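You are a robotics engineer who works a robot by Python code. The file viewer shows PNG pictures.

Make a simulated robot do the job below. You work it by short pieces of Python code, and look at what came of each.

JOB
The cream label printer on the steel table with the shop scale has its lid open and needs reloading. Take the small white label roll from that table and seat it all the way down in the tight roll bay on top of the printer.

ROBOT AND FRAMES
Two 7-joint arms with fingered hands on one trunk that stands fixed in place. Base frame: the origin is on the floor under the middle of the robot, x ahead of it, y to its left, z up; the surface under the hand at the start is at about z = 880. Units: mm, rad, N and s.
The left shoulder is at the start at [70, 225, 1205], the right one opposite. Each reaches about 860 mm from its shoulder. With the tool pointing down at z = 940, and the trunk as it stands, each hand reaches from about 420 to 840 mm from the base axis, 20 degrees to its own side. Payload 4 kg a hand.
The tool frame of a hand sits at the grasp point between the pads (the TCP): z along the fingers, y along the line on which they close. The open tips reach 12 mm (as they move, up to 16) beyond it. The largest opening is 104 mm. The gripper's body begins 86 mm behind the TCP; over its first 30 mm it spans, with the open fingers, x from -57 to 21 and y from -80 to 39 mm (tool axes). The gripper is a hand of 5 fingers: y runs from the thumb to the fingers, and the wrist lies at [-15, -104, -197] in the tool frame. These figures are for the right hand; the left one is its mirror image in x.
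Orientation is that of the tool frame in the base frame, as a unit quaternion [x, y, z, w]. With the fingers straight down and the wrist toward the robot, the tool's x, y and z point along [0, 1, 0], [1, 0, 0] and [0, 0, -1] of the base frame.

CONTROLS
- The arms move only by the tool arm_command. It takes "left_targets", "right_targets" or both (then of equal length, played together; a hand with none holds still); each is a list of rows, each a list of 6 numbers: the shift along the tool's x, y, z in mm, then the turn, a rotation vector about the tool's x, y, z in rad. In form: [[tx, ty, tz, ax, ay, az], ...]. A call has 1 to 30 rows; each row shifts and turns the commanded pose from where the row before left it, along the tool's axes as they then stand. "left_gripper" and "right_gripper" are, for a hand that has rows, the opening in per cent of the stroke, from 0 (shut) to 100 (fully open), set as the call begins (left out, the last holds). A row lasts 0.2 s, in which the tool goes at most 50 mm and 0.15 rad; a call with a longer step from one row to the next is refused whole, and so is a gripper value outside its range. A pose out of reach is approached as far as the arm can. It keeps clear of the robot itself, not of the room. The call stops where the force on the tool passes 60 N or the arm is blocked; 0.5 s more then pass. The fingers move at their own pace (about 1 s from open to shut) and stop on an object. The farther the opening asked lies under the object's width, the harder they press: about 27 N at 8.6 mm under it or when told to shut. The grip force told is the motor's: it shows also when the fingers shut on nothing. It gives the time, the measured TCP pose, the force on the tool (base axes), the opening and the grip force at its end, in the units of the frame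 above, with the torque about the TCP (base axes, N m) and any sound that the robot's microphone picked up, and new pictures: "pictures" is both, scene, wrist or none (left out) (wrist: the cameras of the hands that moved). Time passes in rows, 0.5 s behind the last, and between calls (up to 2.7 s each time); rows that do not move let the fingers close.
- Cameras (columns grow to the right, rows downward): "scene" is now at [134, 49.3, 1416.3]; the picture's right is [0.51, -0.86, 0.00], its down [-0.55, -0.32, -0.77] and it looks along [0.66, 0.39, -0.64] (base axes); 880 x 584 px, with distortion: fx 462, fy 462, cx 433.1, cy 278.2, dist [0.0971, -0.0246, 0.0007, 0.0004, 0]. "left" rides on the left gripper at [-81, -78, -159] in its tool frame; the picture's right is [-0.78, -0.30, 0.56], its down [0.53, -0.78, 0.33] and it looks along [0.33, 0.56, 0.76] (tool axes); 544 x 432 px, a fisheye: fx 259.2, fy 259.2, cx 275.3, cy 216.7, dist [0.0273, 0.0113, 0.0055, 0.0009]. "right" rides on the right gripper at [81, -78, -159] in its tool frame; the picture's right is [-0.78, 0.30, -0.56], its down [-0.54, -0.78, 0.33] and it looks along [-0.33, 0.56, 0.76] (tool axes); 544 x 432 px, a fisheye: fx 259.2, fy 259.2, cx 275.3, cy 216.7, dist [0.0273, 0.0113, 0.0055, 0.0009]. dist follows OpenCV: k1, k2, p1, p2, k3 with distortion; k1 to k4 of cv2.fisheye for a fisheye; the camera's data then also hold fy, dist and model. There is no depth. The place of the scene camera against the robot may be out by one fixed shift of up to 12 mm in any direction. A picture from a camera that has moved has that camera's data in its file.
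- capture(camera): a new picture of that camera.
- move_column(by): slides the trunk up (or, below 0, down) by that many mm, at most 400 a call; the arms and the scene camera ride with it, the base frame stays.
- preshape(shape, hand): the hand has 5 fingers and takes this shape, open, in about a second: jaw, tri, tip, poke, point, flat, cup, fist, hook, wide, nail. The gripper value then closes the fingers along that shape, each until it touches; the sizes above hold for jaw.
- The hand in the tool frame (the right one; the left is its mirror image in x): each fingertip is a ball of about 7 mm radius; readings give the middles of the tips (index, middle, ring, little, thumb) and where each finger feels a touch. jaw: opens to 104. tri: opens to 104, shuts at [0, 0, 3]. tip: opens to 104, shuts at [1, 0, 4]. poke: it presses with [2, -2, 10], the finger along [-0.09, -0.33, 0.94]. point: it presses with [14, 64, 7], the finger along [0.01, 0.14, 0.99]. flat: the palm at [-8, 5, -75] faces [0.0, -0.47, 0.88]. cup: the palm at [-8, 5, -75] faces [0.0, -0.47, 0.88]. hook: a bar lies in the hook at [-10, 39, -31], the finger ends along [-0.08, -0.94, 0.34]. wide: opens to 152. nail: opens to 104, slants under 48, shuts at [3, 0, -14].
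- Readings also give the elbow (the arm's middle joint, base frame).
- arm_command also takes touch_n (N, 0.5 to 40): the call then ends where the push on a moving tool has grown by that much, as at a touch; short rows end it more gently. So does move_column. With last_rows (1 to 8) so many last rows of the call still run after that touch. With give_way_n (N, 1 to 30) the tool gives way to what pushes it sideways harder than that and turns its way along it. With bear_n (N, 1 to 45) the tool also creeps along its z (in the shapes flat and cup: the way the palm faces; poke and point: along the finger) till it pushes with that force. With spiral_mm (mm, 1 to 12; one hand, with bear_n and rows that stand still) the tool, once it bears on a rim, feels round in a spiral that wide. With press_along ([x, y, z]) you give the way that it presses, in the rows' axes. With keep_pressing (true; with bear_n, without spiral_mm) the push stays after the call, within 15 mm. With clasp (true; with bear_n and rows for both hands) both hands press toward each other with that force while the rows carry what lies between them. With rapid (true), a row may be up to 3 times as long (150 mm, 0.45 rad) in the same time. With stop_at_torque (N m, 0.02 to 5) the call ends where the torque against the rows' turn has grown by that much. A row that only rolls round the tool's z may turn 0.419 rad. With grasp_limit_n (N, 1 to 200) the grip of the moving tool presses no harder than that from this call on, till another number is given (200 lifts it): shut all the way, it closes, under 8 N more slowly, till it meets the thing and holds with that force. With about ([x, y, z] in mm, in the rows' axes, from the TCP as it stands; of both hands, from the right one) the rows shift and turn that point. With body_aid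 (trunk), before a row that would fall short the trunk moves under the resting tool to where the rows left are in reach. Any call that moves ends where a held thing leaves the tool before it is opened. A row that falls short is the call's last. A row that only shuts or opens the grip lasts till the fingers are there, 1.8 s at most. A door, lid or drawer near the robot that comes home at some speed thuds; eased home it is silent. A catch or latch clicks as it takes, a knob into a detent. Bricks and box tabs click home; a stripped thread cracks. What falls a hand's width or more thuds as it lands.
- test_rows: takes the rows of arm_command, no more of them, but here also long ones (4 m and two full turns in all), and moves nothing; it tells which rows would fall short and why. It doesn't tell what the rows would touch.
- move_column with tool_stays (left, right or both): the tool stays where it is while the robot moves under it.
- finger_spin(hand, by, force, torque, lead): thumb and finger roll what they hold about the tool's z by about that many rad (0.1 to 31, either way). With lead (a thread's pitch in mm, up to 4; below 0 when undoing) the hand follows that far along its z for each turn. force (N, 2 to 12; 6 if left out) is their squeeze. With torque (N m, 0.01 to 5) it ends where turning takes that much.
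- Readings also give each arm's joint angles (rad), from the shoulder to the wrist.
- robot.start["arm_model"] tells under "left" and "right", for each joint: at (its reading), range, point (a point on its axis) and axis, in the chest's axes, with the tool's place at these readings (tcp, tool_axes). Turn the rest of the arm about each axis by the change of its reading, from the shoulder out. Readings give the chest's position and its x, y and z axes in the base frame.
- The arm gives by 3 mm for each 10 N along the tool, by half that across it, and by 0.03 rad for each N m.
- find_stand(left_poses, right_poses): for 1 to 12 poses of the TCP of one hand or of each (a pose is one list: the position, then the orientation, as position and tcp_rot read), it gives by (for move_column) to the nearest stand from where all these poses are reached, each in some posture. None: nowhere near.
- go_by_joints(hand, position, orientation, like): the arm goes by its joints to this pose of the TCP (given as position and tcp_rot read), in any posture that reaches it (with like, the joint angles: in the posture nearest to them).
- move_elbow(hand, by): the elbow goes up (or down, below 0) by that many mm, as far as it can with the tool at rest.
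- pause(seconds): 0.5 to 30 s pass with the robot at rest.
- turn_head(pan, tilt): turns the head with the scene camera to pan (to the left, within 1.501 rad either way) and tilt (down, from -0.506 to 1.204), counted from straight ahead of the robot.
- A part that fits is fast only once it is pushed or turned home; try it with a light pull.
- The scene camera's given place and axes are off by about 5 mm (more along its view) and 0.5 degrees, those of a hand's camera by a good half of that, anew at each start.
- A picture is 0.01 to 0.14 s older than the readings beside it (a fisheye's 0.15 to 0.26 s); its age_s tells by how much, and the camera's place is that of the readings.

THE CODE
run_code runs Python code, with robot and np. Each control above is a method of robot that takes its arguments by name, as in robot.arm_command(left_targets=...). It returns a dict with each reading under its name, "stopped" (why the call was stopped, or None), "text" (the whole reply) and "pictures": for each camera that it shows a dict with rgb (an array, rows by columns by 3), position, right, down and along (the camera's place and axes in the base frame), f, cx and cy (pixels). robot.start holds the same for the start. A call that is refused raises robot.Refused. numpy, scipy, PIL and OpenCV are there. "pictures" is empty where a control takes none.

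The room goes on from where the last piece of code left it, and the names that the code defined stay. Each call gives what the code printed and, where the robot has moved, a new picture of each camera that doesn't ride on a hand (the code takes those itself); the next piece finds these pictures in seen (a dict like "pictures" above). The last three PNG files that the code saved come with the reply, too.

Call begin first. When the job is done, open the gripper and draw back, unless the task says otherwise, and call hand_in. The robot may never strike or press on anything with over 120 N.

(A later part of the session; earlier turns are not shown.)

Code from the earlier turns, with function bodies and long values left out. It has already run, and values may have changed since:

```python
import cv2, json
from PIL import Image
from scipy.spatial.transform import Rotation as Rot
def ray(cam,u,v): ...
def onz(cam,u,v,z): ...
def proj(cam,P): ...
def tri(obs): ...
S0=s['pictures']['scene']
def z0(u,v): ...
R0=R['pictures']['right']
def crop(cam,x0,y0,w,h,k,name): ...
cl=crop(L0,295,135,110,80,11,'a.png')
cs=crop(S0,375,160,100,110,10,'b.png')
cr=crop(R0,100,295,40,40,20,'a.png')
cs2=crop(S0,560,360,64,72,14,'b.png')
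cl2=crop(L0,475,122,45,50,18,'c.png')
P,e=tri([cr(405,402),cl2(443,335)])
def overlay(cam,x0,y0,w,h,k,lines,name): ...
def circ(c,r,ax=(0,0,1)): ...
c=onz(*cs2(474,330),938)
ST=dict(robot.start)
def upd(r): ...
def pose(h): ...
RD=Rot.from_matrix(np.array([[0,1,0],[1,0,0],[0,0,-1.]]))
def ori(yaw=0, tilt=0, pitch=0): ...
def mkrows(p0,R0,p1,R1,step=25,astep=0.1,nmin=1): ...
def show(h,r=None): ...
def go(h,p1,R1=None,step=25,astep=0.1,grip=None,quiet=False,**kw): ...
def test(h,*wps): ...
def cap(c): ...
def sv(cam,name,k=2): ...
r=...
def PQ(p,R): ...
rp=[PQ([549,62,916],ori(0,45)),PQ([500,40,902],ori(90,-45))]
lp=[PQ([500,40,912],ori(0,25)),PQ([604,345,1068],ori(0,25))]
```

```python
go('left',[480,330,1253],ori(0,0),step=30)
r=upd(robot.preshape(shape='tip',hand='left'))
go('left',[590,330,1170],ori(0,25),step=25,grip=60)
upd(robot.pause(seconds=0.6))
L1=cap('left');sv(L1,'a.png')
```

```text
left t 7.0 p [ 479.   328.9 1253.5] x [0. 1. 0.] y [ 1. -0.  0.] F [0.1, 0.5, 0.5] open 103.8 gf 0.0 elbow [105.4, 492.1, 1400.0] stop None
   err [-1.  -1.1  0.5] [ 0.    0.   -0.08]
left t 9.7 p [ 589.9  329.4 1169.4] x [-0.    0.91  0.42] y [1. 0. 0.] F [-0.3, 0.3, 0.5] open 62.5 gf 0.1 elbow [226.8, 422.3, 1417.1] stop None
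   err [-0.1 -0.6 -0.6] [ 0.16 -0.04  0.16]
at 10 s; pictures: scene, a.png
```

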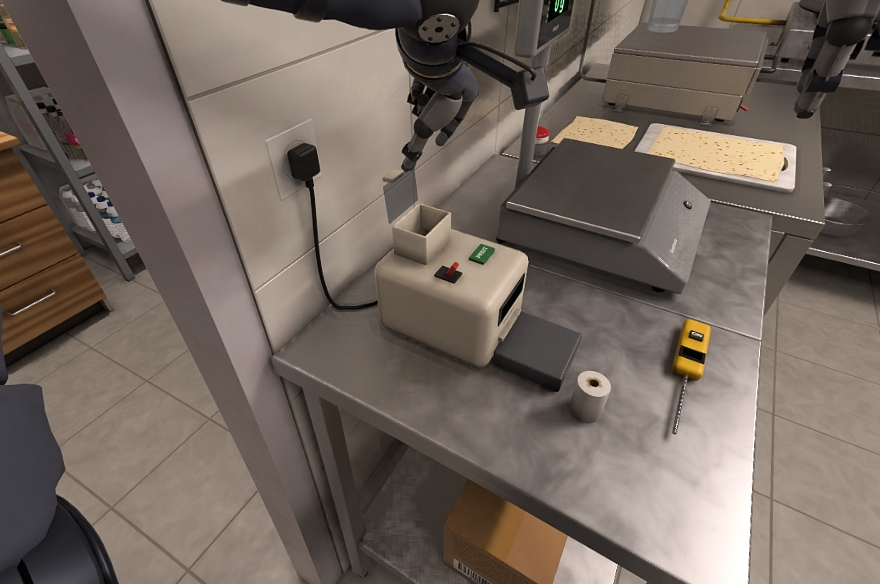

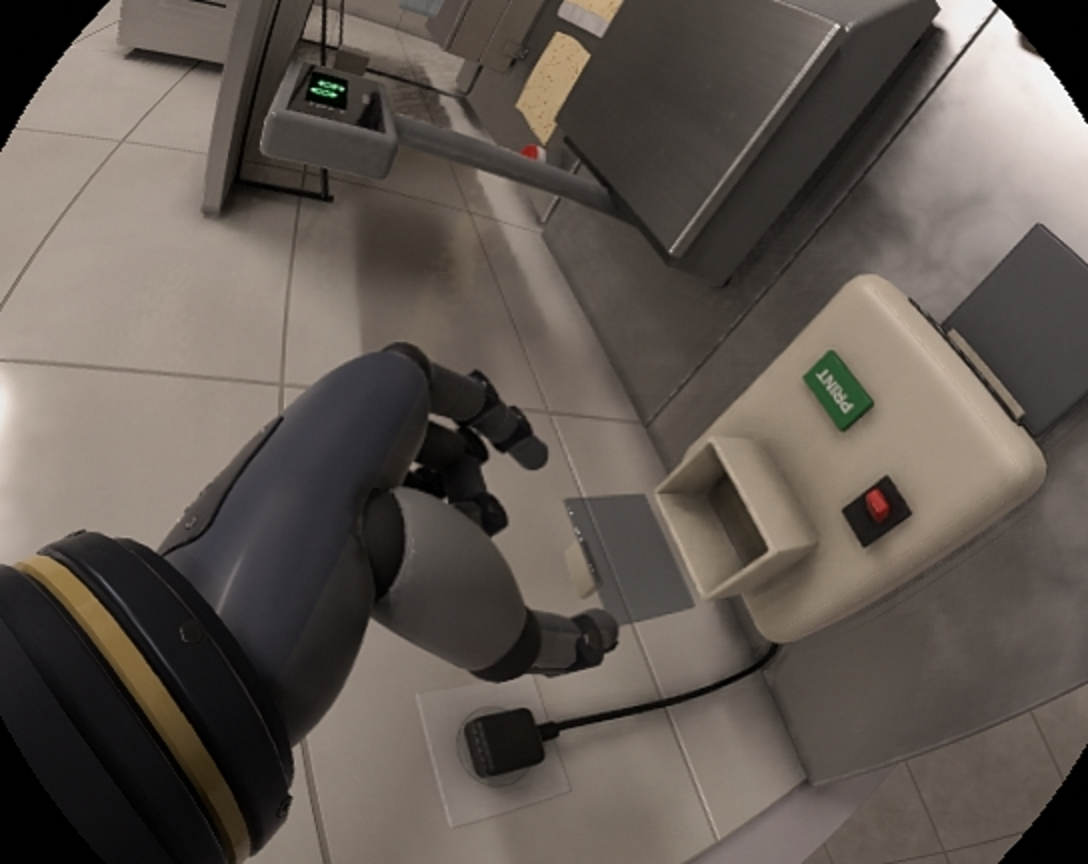

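```python
LP1=pose('left')
go('left',[660,345,1165],ori(0,0),step=20)
upd(robot.pause(seconds=0.6))
L2=cap('left');LP2=pose('left')
go('left',[570,335,1150],ori(0,15),step=20)
upd(robot.pause(seconds=0.6))
L3=cap('left');LP3=pose('left')
bay0=np.array([603,345,1057.])
def cropat(cam,P,w,k,name):
    u,v=proj(cam,P)[0];H,W=cam['rgb'].shape[:2]
    x0=int(np.clip(u-w/2,0,W-w));y0=int(np.clip(v-w/2,0,H-w));print(name,x0,y0)
    return crop(cam,x0,y0,w,w,k,name)
c1=cropat(L1,bay0+[0,10,5],140,8,'a.png');c2=cropat(L2,bay0+[0,10,5],140,8,'b.png');c3=cropat(L3,bay0+[0,10,5],140,8,'c.png')
```

```text
left t 11.8 p [ 660.6  347.2 1165.7] x [ 0.  1. -0.] y [ 1. -0. -0.] F [0.6, 0.6, -0.9] open 62.5 gf 0.1 elbow [257.0, 450.9, 1354.3] stop None
   err [0.6 2.2 0.7] [-0.08  0.08 -0.08]
left t 13.7 p [ 567.6  333.3 1152. ] x [-0.    0.97  0.26] y [1.   0.   0.01] F [-1.1, 0.1, 0.4] open 62.5 gf 0.1 elbow [205.0, 464.4, 1379.7] stop None
   err [-2.4 -1.7  2. ] [-0.05 -0.5   0.1 ]
a.png 275 189
b.png 274 262
c.png 246 181
at 14 s; pictures: scene, a.png, b.png, c.png
```

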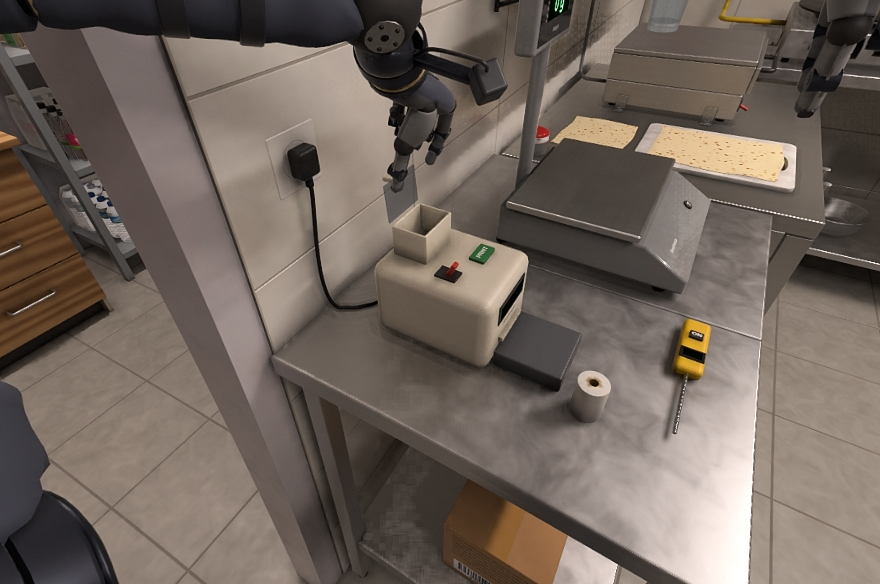

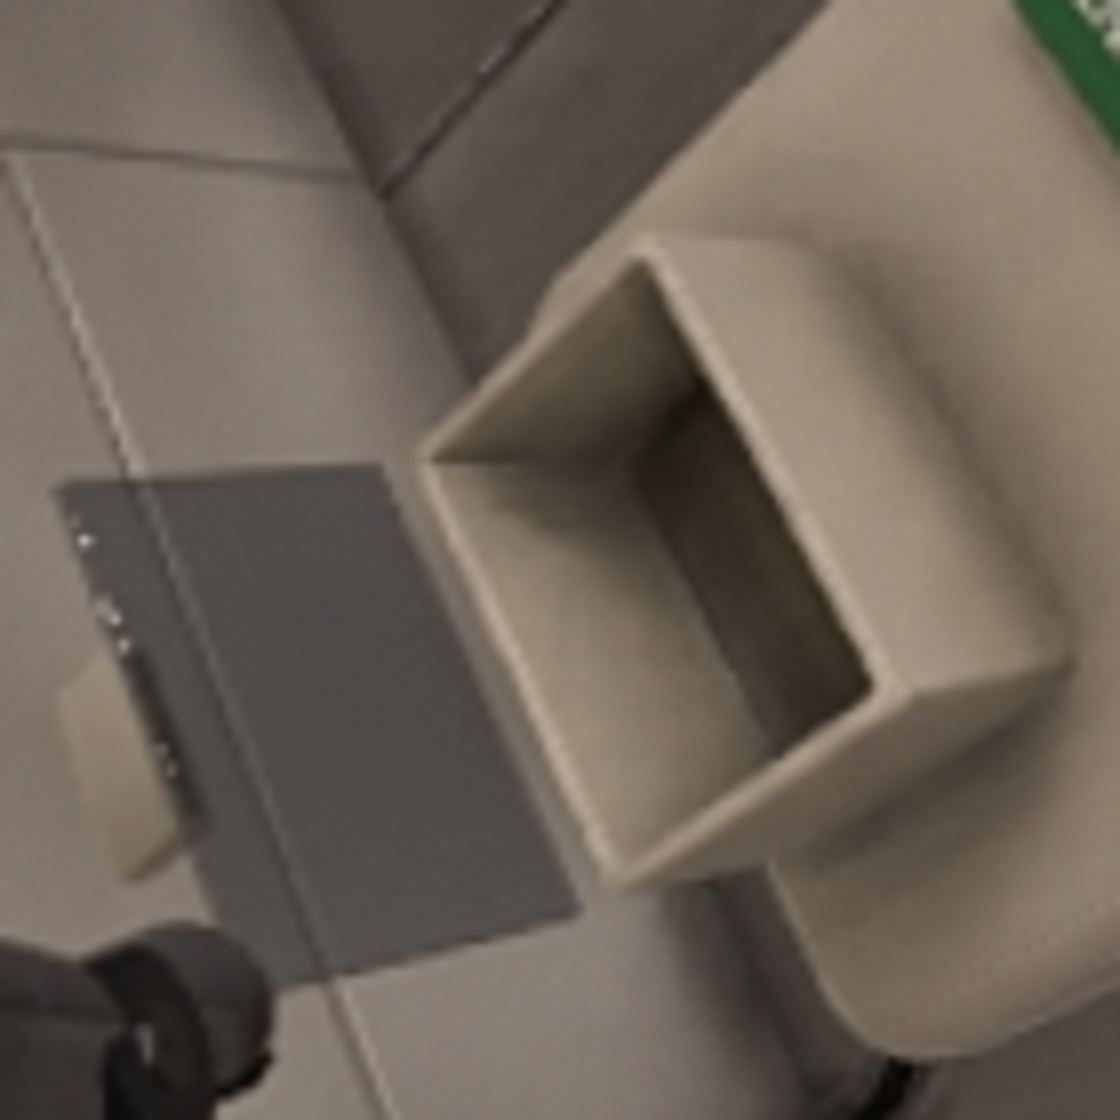

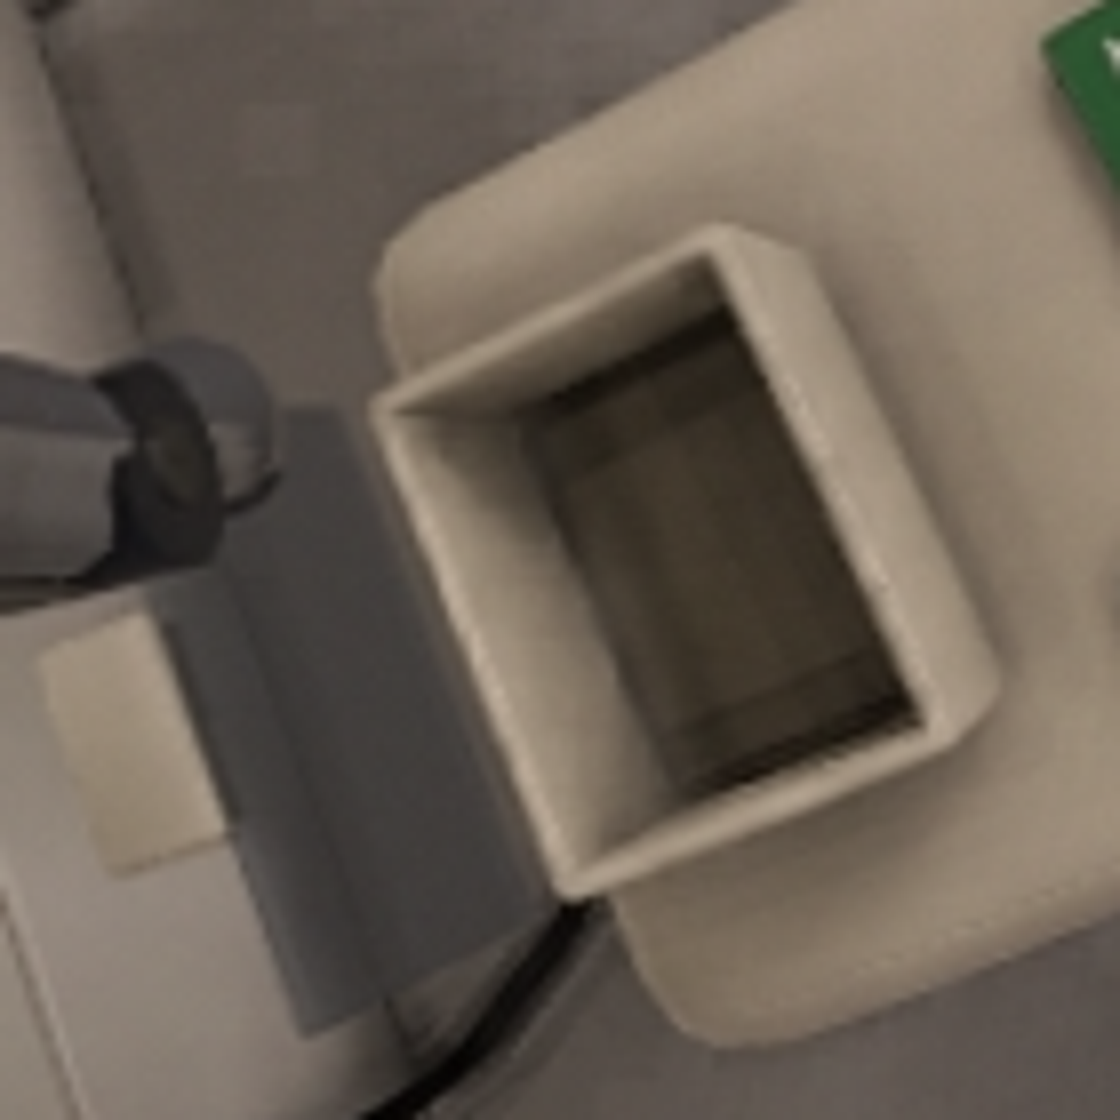

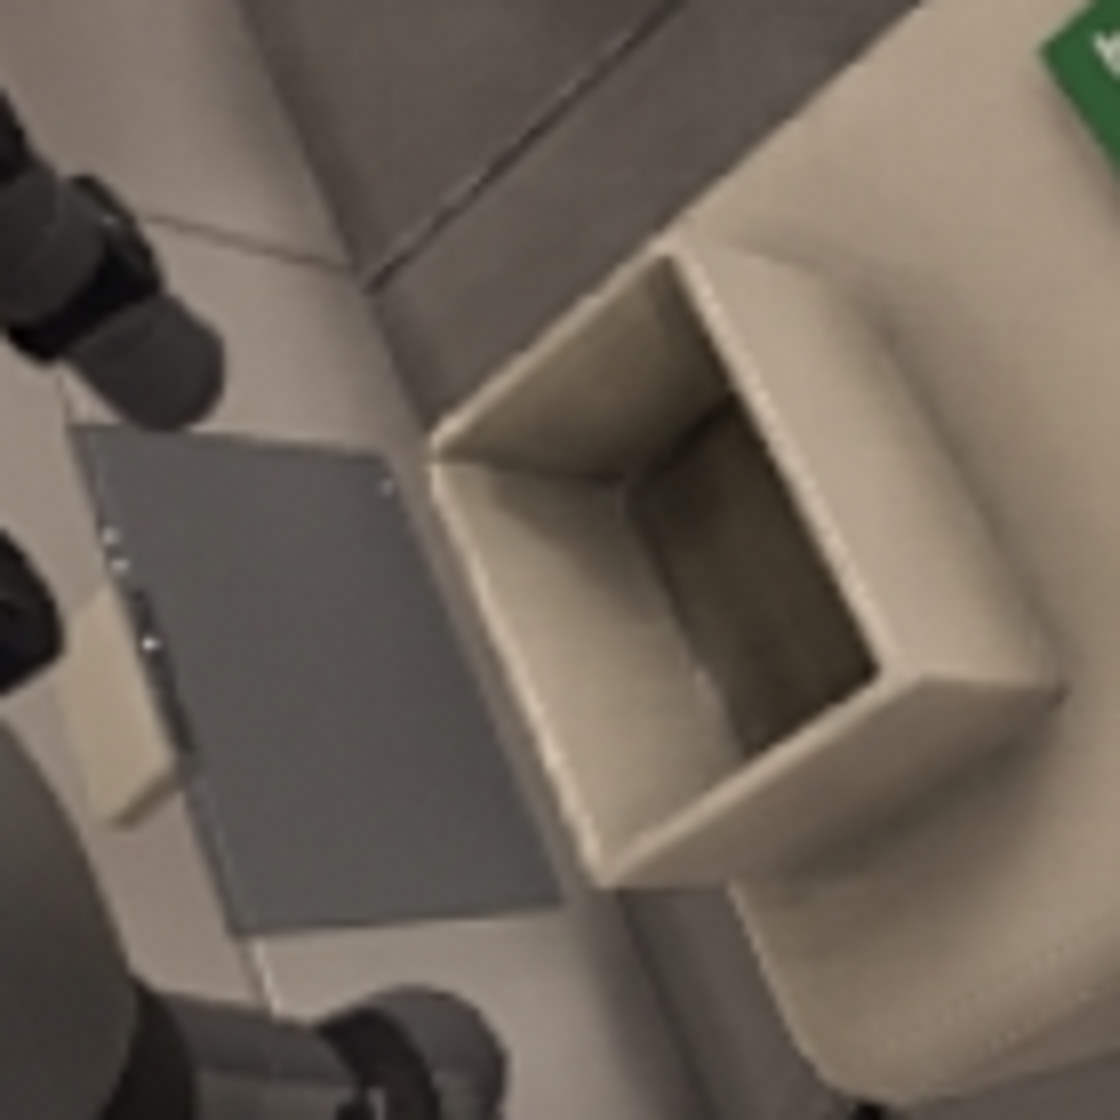

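```python
obs={'FL':[c1(432,460),c2(388,411),c3(441,458),cl(425,318)],
'FR':[c1(643,254),c2(708,248),c3(668,252),cl(676,145)],
'NR':[c1(877,688),c2(927,727),c3(882,670),cl(897,436)],
'NL':[c1(618,868),c2(578,874),c3(609,866),cl(632,612)],
'oFL':[c1(417,455),c2(366,403),c3(428,440),cl(397,322)],
'oNR':[c1(912,695),c2(952,745),c3(922,675),cl(928,438)],
'floorFL':[c1(630,462),c2(522,418),c3(625,482),cl(535,440)],
'botNR':[c1(1073,660),c2(1000,695),c3(1066,692),cl(990,585)],
'lidNb':[c1(582,910),c3(565,905),cs(145,640)],
'lidNt':[c2(305,1038),c3(235,938),cs(82,272)],
'lidFt':[c1(55,486),c3(67,425),cs(385,50)],
'lidFb':[c1(383,464),c3(388,457),cs(430,405)]}
B={}
for k,o in obs.items():
    B[k],e=tri(o);print(k,B[k],e)
print(np.mean([B[k] for k in('FL','FR','NR','NL')],0))
```

```text
FL [ 632.66  370.47 1059.04] [0.9, 0.4, 0.8, 0.6]
FR [ 633.33  321.95 1058.36] [0.8, 0.6, 0.9, 0.6]
NR [ 566.11  321.51 1059.51] [1.1, 0.7, 1.0, 1.3]
NL [ 564.92  368.21 1062.25] [0.8, 0.7, 0.9, 0.8]
oFL [ 636.41  373.79 1057.29] [1.4, 0.7, 2.3, 1.1]
oNR [ 563.05  318.35 1058.71] [1.1, 1.0, 1.7, 1.4]
floorFL [ 631.01  367.58 1017.4 ] [1.6, 0.4, 1.5, 1.0]
botNR [ 563.65  319.59 1012.35] [0.4, 0.7, 1.0, 1.0]
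lidNb [ 559.93  369.1  1070.98] [0.5, 0.9, 1.3]
lidNt [ 561.73  377.27 1122.76] [1.7, 1.4, 1.9]
lidFt [ 628.21  371.69 1127.6 ] [0.4, 1.1, 1.4]
lidFb [ 628.95  366.79 1073.33] [0.6, 1.1, 1.7]
[ 599.26  345.54 1059.79]
at 14 s; pictures: none, as the robot has not moved
```

```python
go('left',[530,310,1200],ori(0,15),step=25)
r=upd(robot.preshape(shape='tri',hand='right'))
go('right',[560,-20,1120],ori(0,20),step=30,grip=75)
upd(robot.pause(seconds=0.5))
R1=cap('right')
go('right',[549,10,985],ori(0,45),step=20)
upd(robot.pause(seconds=0.5))
R2=cap('right');sv(R1,'a.png');sv(R2,'b.png')
```

```text
left t 15.4 p [ 531.5  310.6 1198.7] x [0.   0.96 0.26] y [ 1.  0. -0.] F [-0.3, 0.1, 0.0] open 62.5 gf 0.1 elbow [185.3, 464.5, 1401.3] stop None
   err [ 1.5  0.6 -1.3] [0.19 0.08 0.01]
right t 17.9 p [ 557.9  -20.7 1121.4] x [-0.    0.94  0.34] y [1. 0. 0.] F [-0.3, -0.3, 0.0] open 75.3 gf 0.1 elbow [360.9, -386.1, 1216.6] stop None
   err [-2.1 -0.7  1.4] [ 0.04 -0.03  0.16]
right t 20.5 p [549.3  11.2 985.7] x [-0.    0.71  0.71] y [1. 0. 0.] F [0.9, -0.4, -0.2] open 75.1 gf 0.1 elbow [310.1, -419.5, 1091.8] stop None
   err [0.3 1.2 0.7] [ 0.05 -0.03  0.07]
at 21 s; pictures: scene, a.png, b.png
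```

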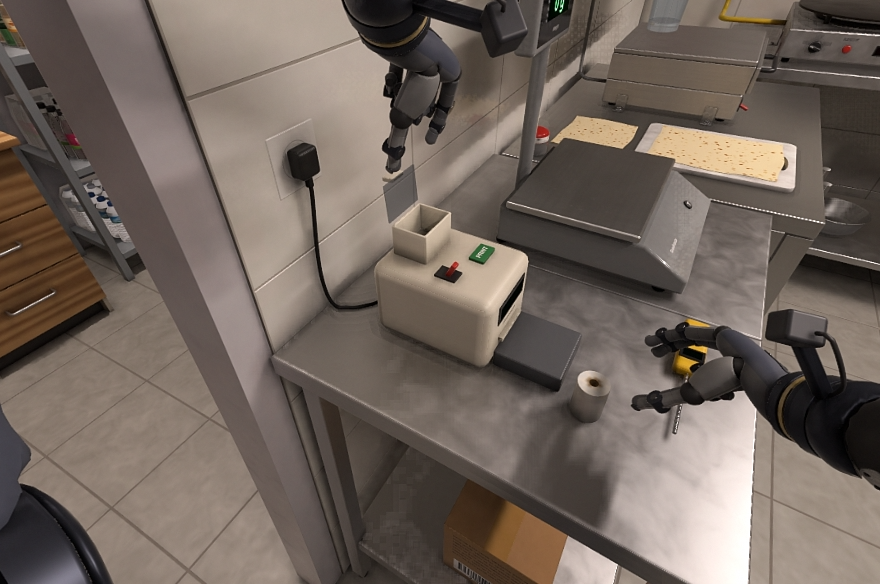

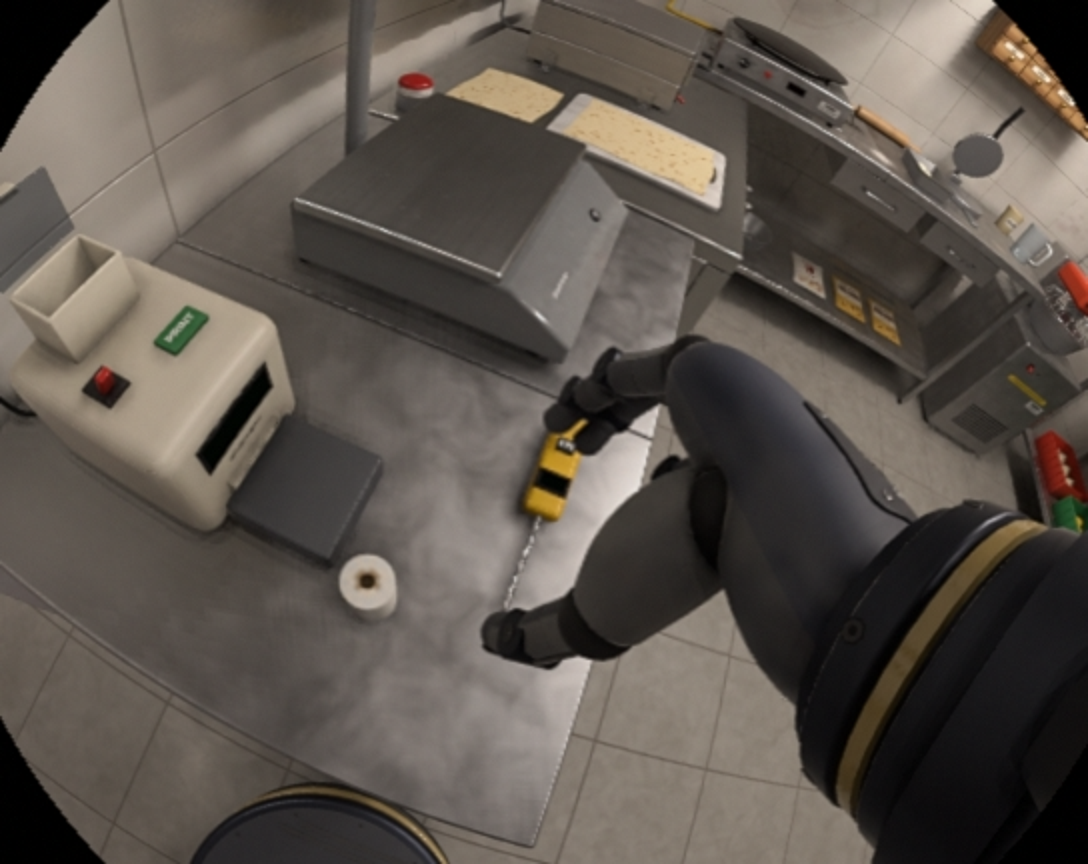

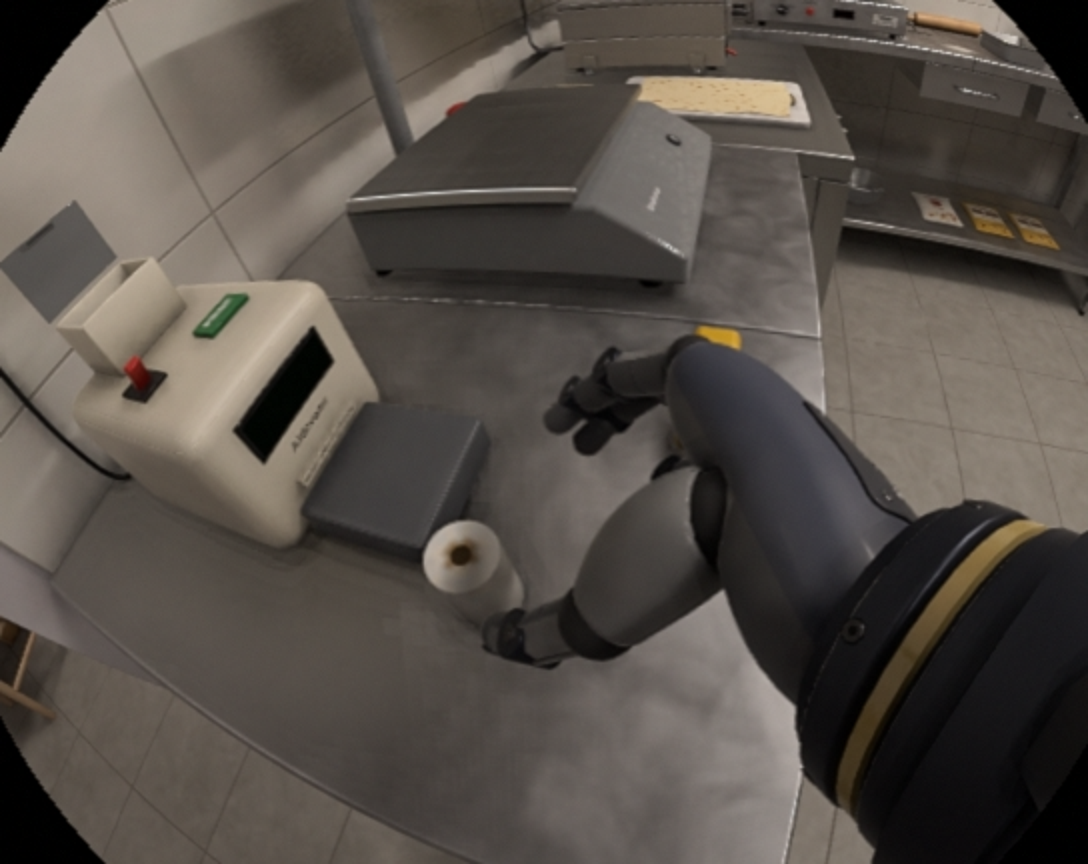

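```python
def dark(cam,u,v,r=5):
    g=cam['rgb'].astype(float).mean(2);x0=int(round(u))-r;y0=int(round(v))-r
    a=g[y0:y0+2*r+1,x0:x0+2*r+1];w=np.clip((a.min()+0.35*(a.max()-a.min()))-a,0,None)
    yy,xx=np.mgrid[y0:y0+2*r+1,x0:x0+2*r+1];return cam,(w*xx).sum()/w.sum(),(w*yy).sum()/w.sum()
o=[dark(R0,120,315),dark(R1,183.5,290),dark(R2,230,277,8)]
print([x[1:] for x in o]);P,e=tri(o);print(P,e)
print(tri(o+[cl2(443,335)]))
def tips(h):
    p,R=pose(h);return p+R.apply(np.array(ST[h+'_fingertips']))
def ball(cam,c,r=7): return circ(c,r,np.array(c)-cam['position'])
T=tips('right')
overlay(R2,195,170,170,170,6,[circ(P,20),circ(P-[0,0,57],20)]+[ball(R2,T[i]) for i in (0,1,4)],'a.png')
roll0=P.copy()
```

```text
[(np.float64(119.90010818608008), np.float64(314.598629642986)), (np.float64(183.16603386351974), np.float64(290.05613134940995)), (np.float64(230.94383460055903), np.float64(277.20811839392377))]
[549.53  62.93 935.44] [0.9, 0.7, 0.6]
(array([548.64,  62.51, 935.88]), [1.8, 0.1, 0.8, 2.5])
at 21 s; pictures: a.png
```

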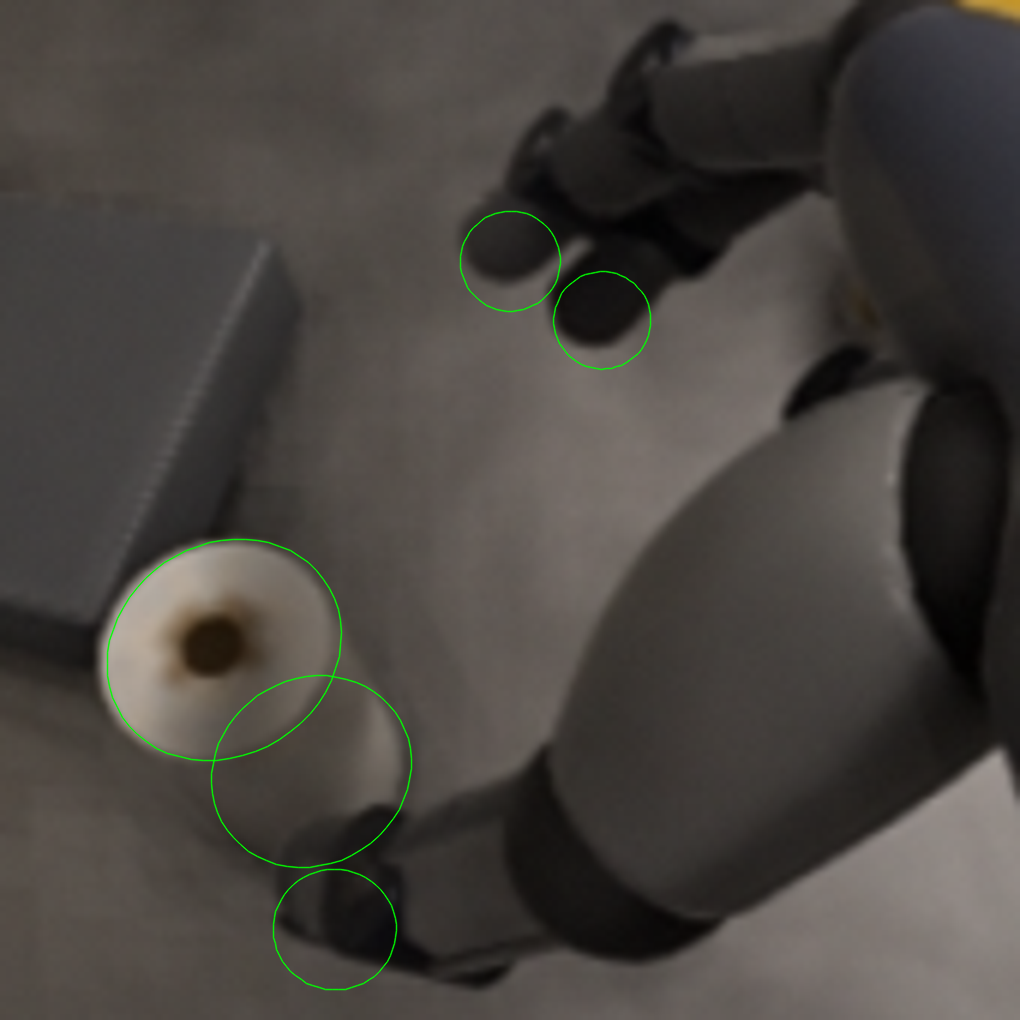

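```python
Rp=ori(0,45)
g=np.array([546.5,62.9,913])-Rp.apply([0,0,4])
go('right',g-Rp.apply([0,0,45]),Rp,step=12,grip=68)
go('right',g,Rp,step=6,touch_n=5)
upd(robot.pause(seconds=0.5))
R3=cap('right');T=tips('right');print(T)
overlay(R3,195,150,190,190,6,[circ(roll0,20),circ(roll0-[0,0,57],20)]+[ball(R3,T[i]) for i in (0,1,4)],'a.png')
S=cap('scene');crop(S,520,300,200,160,6,'b.png')
```

```text
right t 22.1 p [547.4  28.  945.9] x [-0.    0.71  0.71] y [ 1.  0. -0.] F [-0.1, 0.1, 1.1] open 69.5 gf 0.1 elbow [310.4, -404.0, 1066.4] stop None
   err [ 0.9  -0.25 -1.75] [-0.03  0.04  0.11]
right t 24.3 p [546.4  60.2 916.6] x [0.   0.71 0.71] y [ 1. -0.  0.] F [0.1, 0.8, -0.4] open 69.5 gf 0.1 elbow [314.5, -373.4, 1041.2] stop None
   err [-0.1   0.13  0.77] [ 0.08 -0.09 -0.21]
[[588.43  68.71 919.24]
 [588.4   56.7  907.77]
 [539.16   3.18 938.52]
 [538.41 -10.32 933.76]
 [502.71  61.82 914.43]]
at 25 s; pictures: scene, a.png, b.png
```

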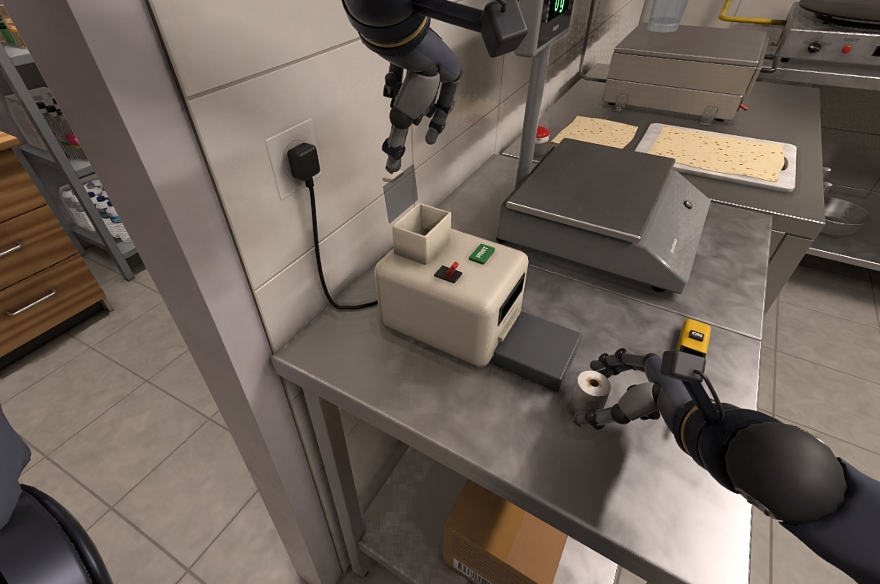

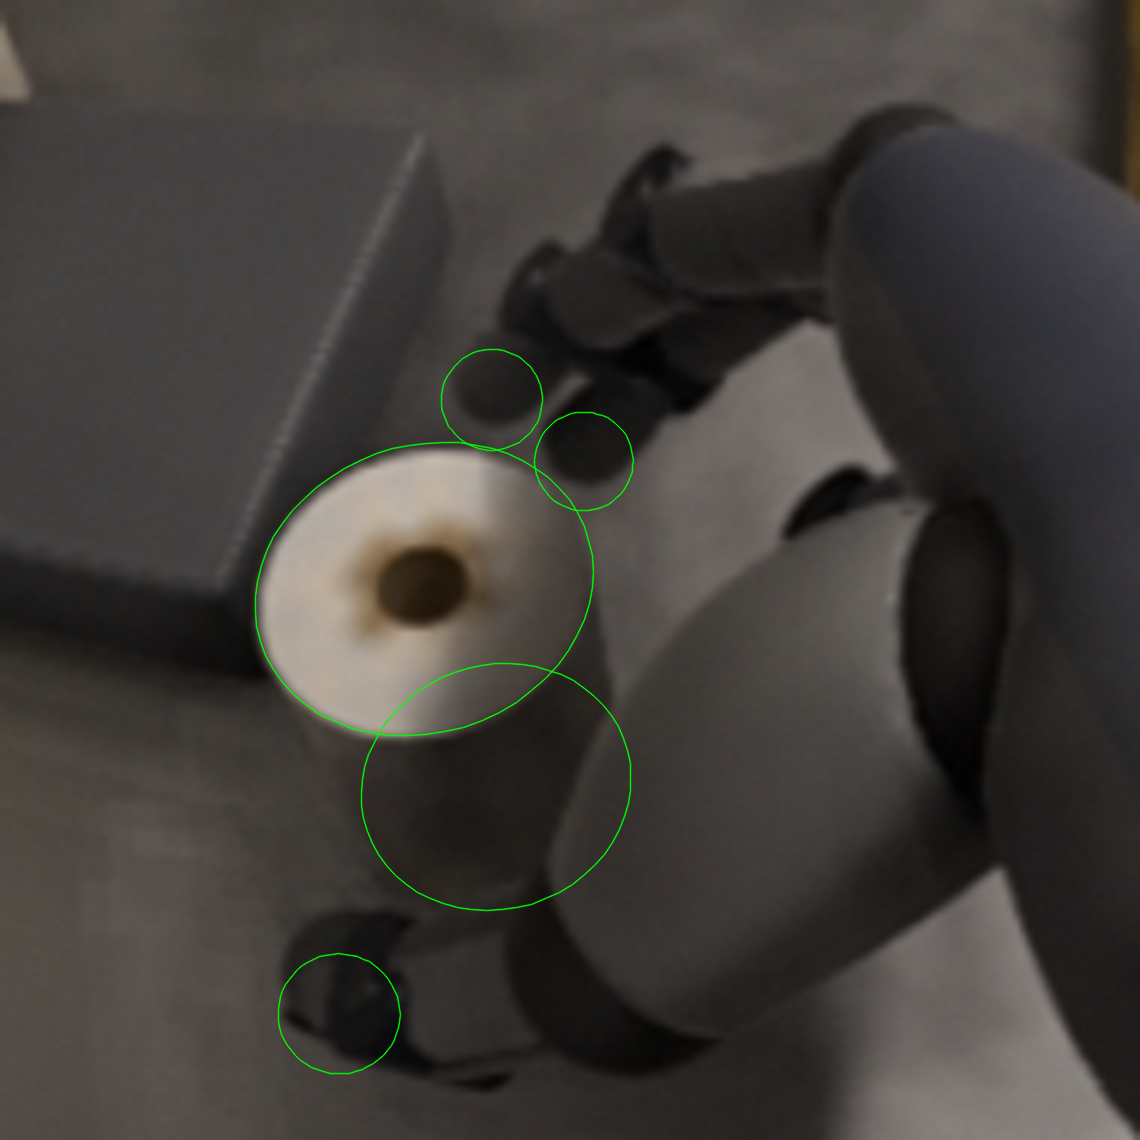

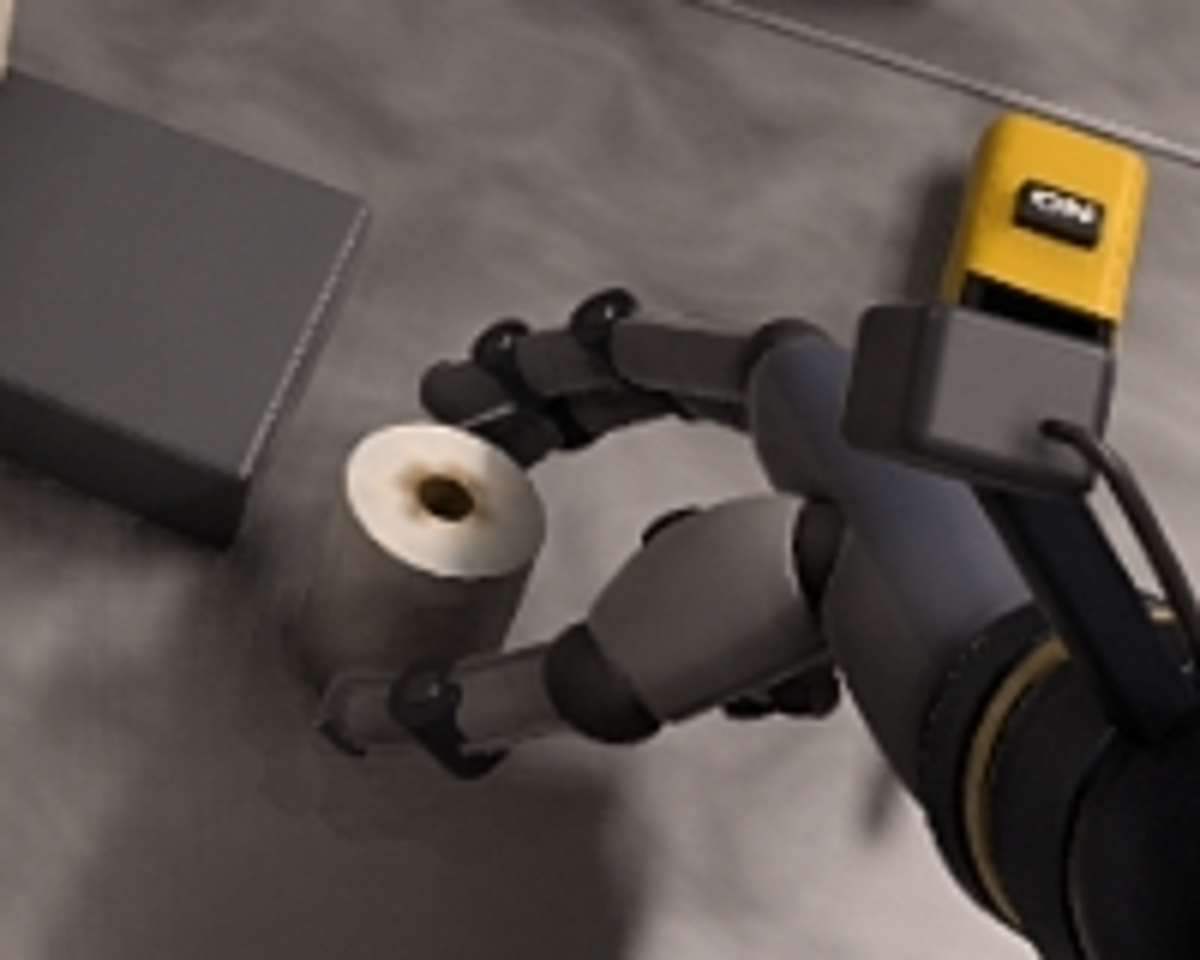

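```python
r=upd(robot.arm_command(right_targets=[[0]*6]*2,right_gripper=48))
print(r['right_opening'])
r=upd(robot.arm_command(right_targets=[[0]*6]*5,right_gripper=0,grasp_limit_n=10))
print(r['text'])
R4=cap('right');T=tips('right');print(T)
overlay(R4,195,150,190,190,6,[circ(roll0,20),circ(roll0-[0,0,57],20)]+[ball(R4,T[i]) for i in (0,1,4)],'a.png')
S=cap('scene');crop(S,520,300,200,160,6,'b.png')
```

```text
49.5
t: 27.8
left_position: [530.9, 309.9, 1199.6]
left_tcp_rot: [0.701, 0.701, 0.093, -0.095]
left_ft_force: [0.2, 0.2, -0.1]
left_mean force: [-0.12, -0.15, 0.11]
left_ft_torque: [0.01, 0.02, 0.02]
left_opening: 62.5
left_grip_force: 0.0
left_shape: tip
left_fingertips: [[-0.5, 38.2, 3.8], [9.7, -2.5, -48.0], [24.4, -7.8, -55.6], [37.0, -7.6, -61.5], [0.4, -38.8, 2.7]]
left_joint angles: [-0.452, 2.286, 0.735, 1.894, 1.583, -1.199, 0.773]
left_elbow: [180.9, 463.1, 1399.8]
right_position: [546.6, 60.0, 916.9]
right_tcp_rot: [0.656, 0.651, 0.271, -0.269]
right_ft_force: [-0.3, -0.2, -1.1]
right_mean force: [-0.11, -0.12, -0.05]
right_ft_torque: [-0.02, -0.01, -0.01]
right_opening: 34.3
right_grip_force: 10.1
right_shape: tri
right_fingertips: [[8.8, 23.3, 4.2], [-8.7, 23.6, 4.1], [-24.7, -8.1, -61.6], [-35.5, -7.1, -68.3], [-0.1, -25.8, 2.6]]
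right_touch: [[8.3, 19.4, 3.5], [-8.2, 18.9, 4.6], -, -, [-0.4, -20.0, 1.7]]
right_joint angles: [0.969, 0.527, -1.326, 1.817, -2.644, 0.78, -1.419]
right_elbow: [314.5, -373.4, 1041.2]
right joints allow a turn about the tool's z of: [5.585, -2.793]
trunk travel left (down, up): [-700.0, 240.0]
chest position: [-0.4, -0.2, 1203.4]
chest axes: [[1.0, 0.0, -0.0002], [0.0, 1.0, -0.0001], [0.0002, 0.0001, 1.0]]
head pan, tilt: [0.531, 0.696]
[[569.97  69.02 920.13]
 [570.17  56.55 907.85]
 [538.04  -0.91 943.1 ]
 [538.94 -13.3  940.23]
 [520.81  61.96 914.99]]
at 28 s; pictures: scene, a.png, b.png
```

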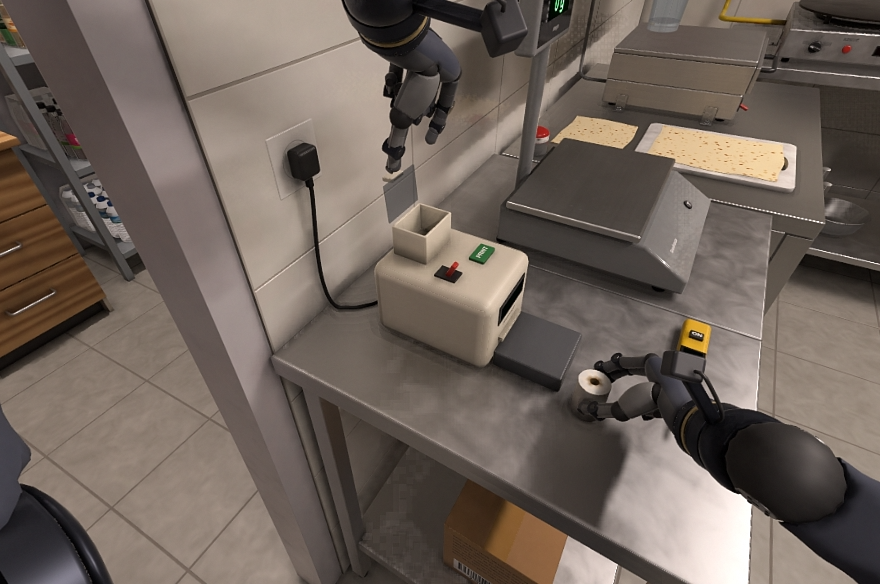

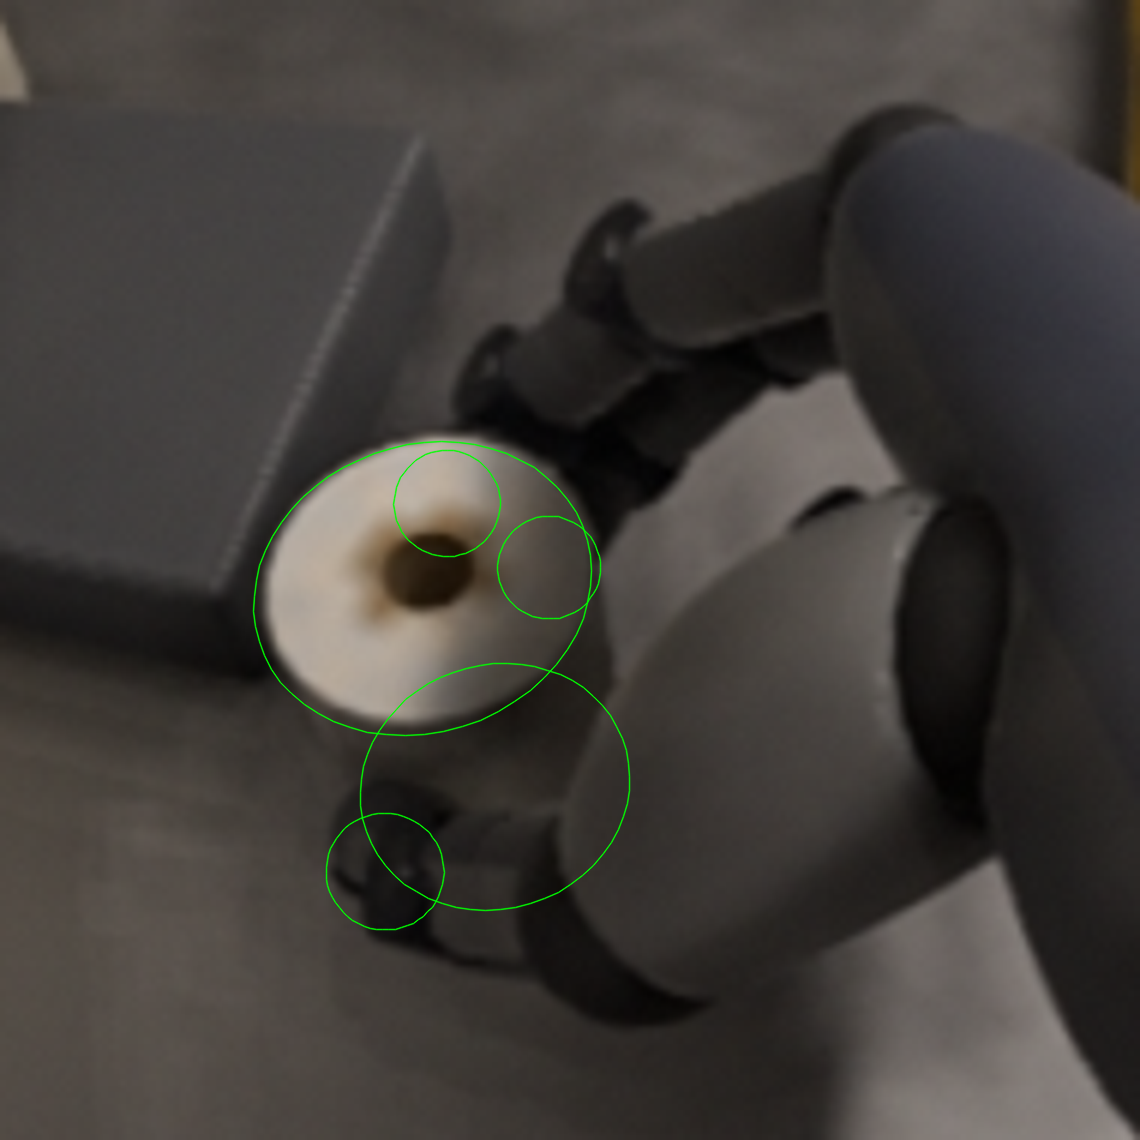

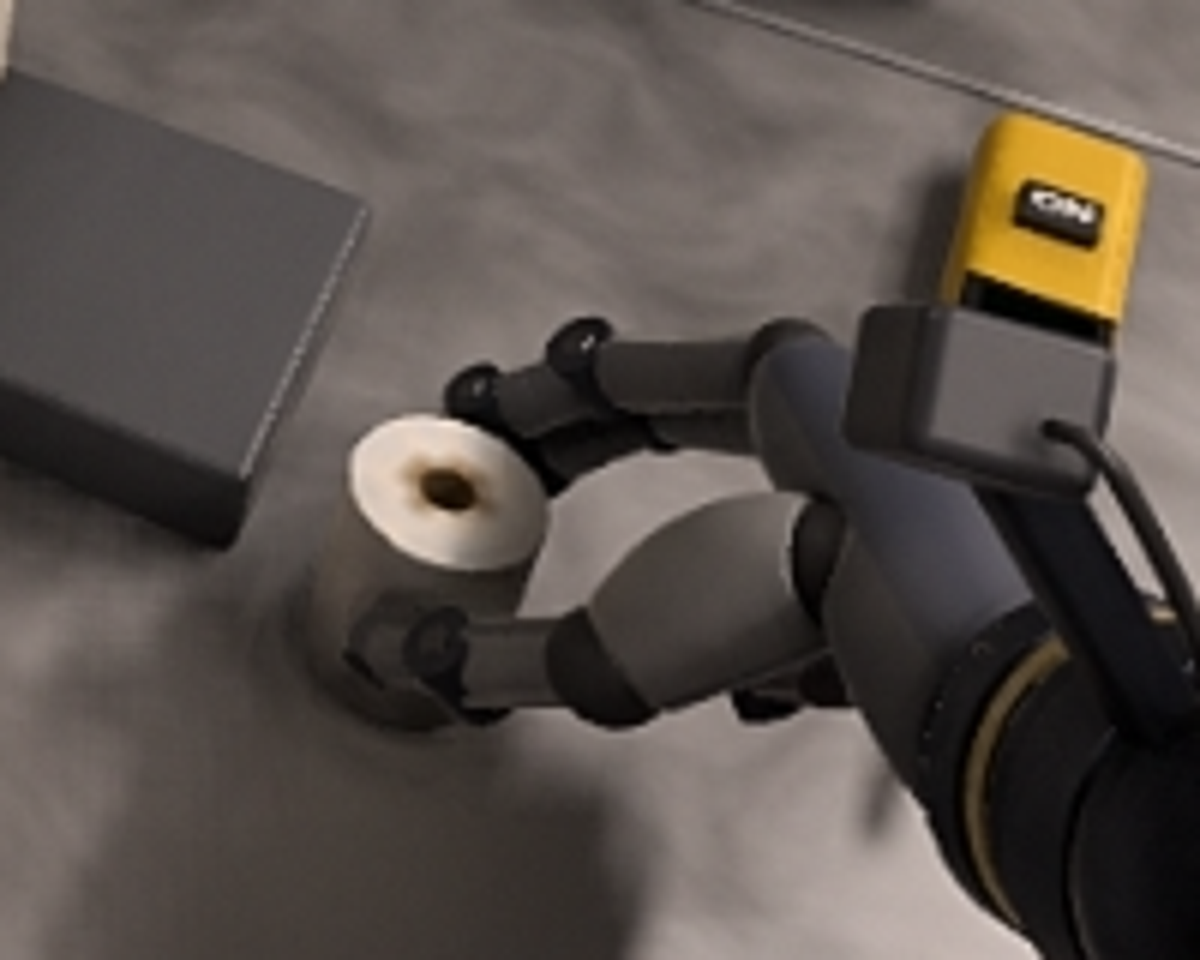

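```python
p,R=pose('right')
rollc_tool=R.inv().apply(np.array([546.5,62.6,907.3])-p);rollax_tool=R.inv().apply([0,0,1]);print(rollc_tool,rollax_tool)
go('right',p+[0,0,25],Rp,step=6)
go('right',[520,50,1000],Rp,step=15)
test('right',([495,65,990],ori(90,-45)),([490,70,902],ori(90,-45)))
R5=cap('right');crop(R5,195,150,190,190,5,'a.png')
print(ST['right_touch'])
```

```text
[-4.93 -0.12  8.64] [ 0.71 -0.   -0.71]
right t 29.2 p [548.   59.8 941.1] x [-0.    0.71  0.71] y [ 1.  0. -0.] F [0.3, 0.0, -0.7] open 34.8 gf 10.3 elbow [322.3, -376.3, 1055.6] stop None
   err [ 1.4 -0.2 -0.8] [-0.03  0.04  0.11]
right t 30.6 p [517.5  50.3 999.5] x [-0.    0.71  0.71] y [1. 0. 0.] F [-0.4, -0.7, -0.4] open 34.8 gf 10.4 elbow [326.5, -394.4, 1080.6] stop None
   err [-2.5  0.3 -0.5] [-0.1  -0.03  0.07]
8 every row is in reach
right fingertips at the last pose, as now bent (base frame): [[487.0, 94.0, 893.0], [499.0, 94.0, 905.0], [463.0, 66.0, 966.0], [467.0, 64.0, 979.0], [492.0, 44.0, 899.0]]
[[8.6, 19.1, 2.9], [-8.0, 19.2, 5.0], None, None, [0.8, -19.5, 1.9]]
at 31 s; pictures: scene, a.png
```

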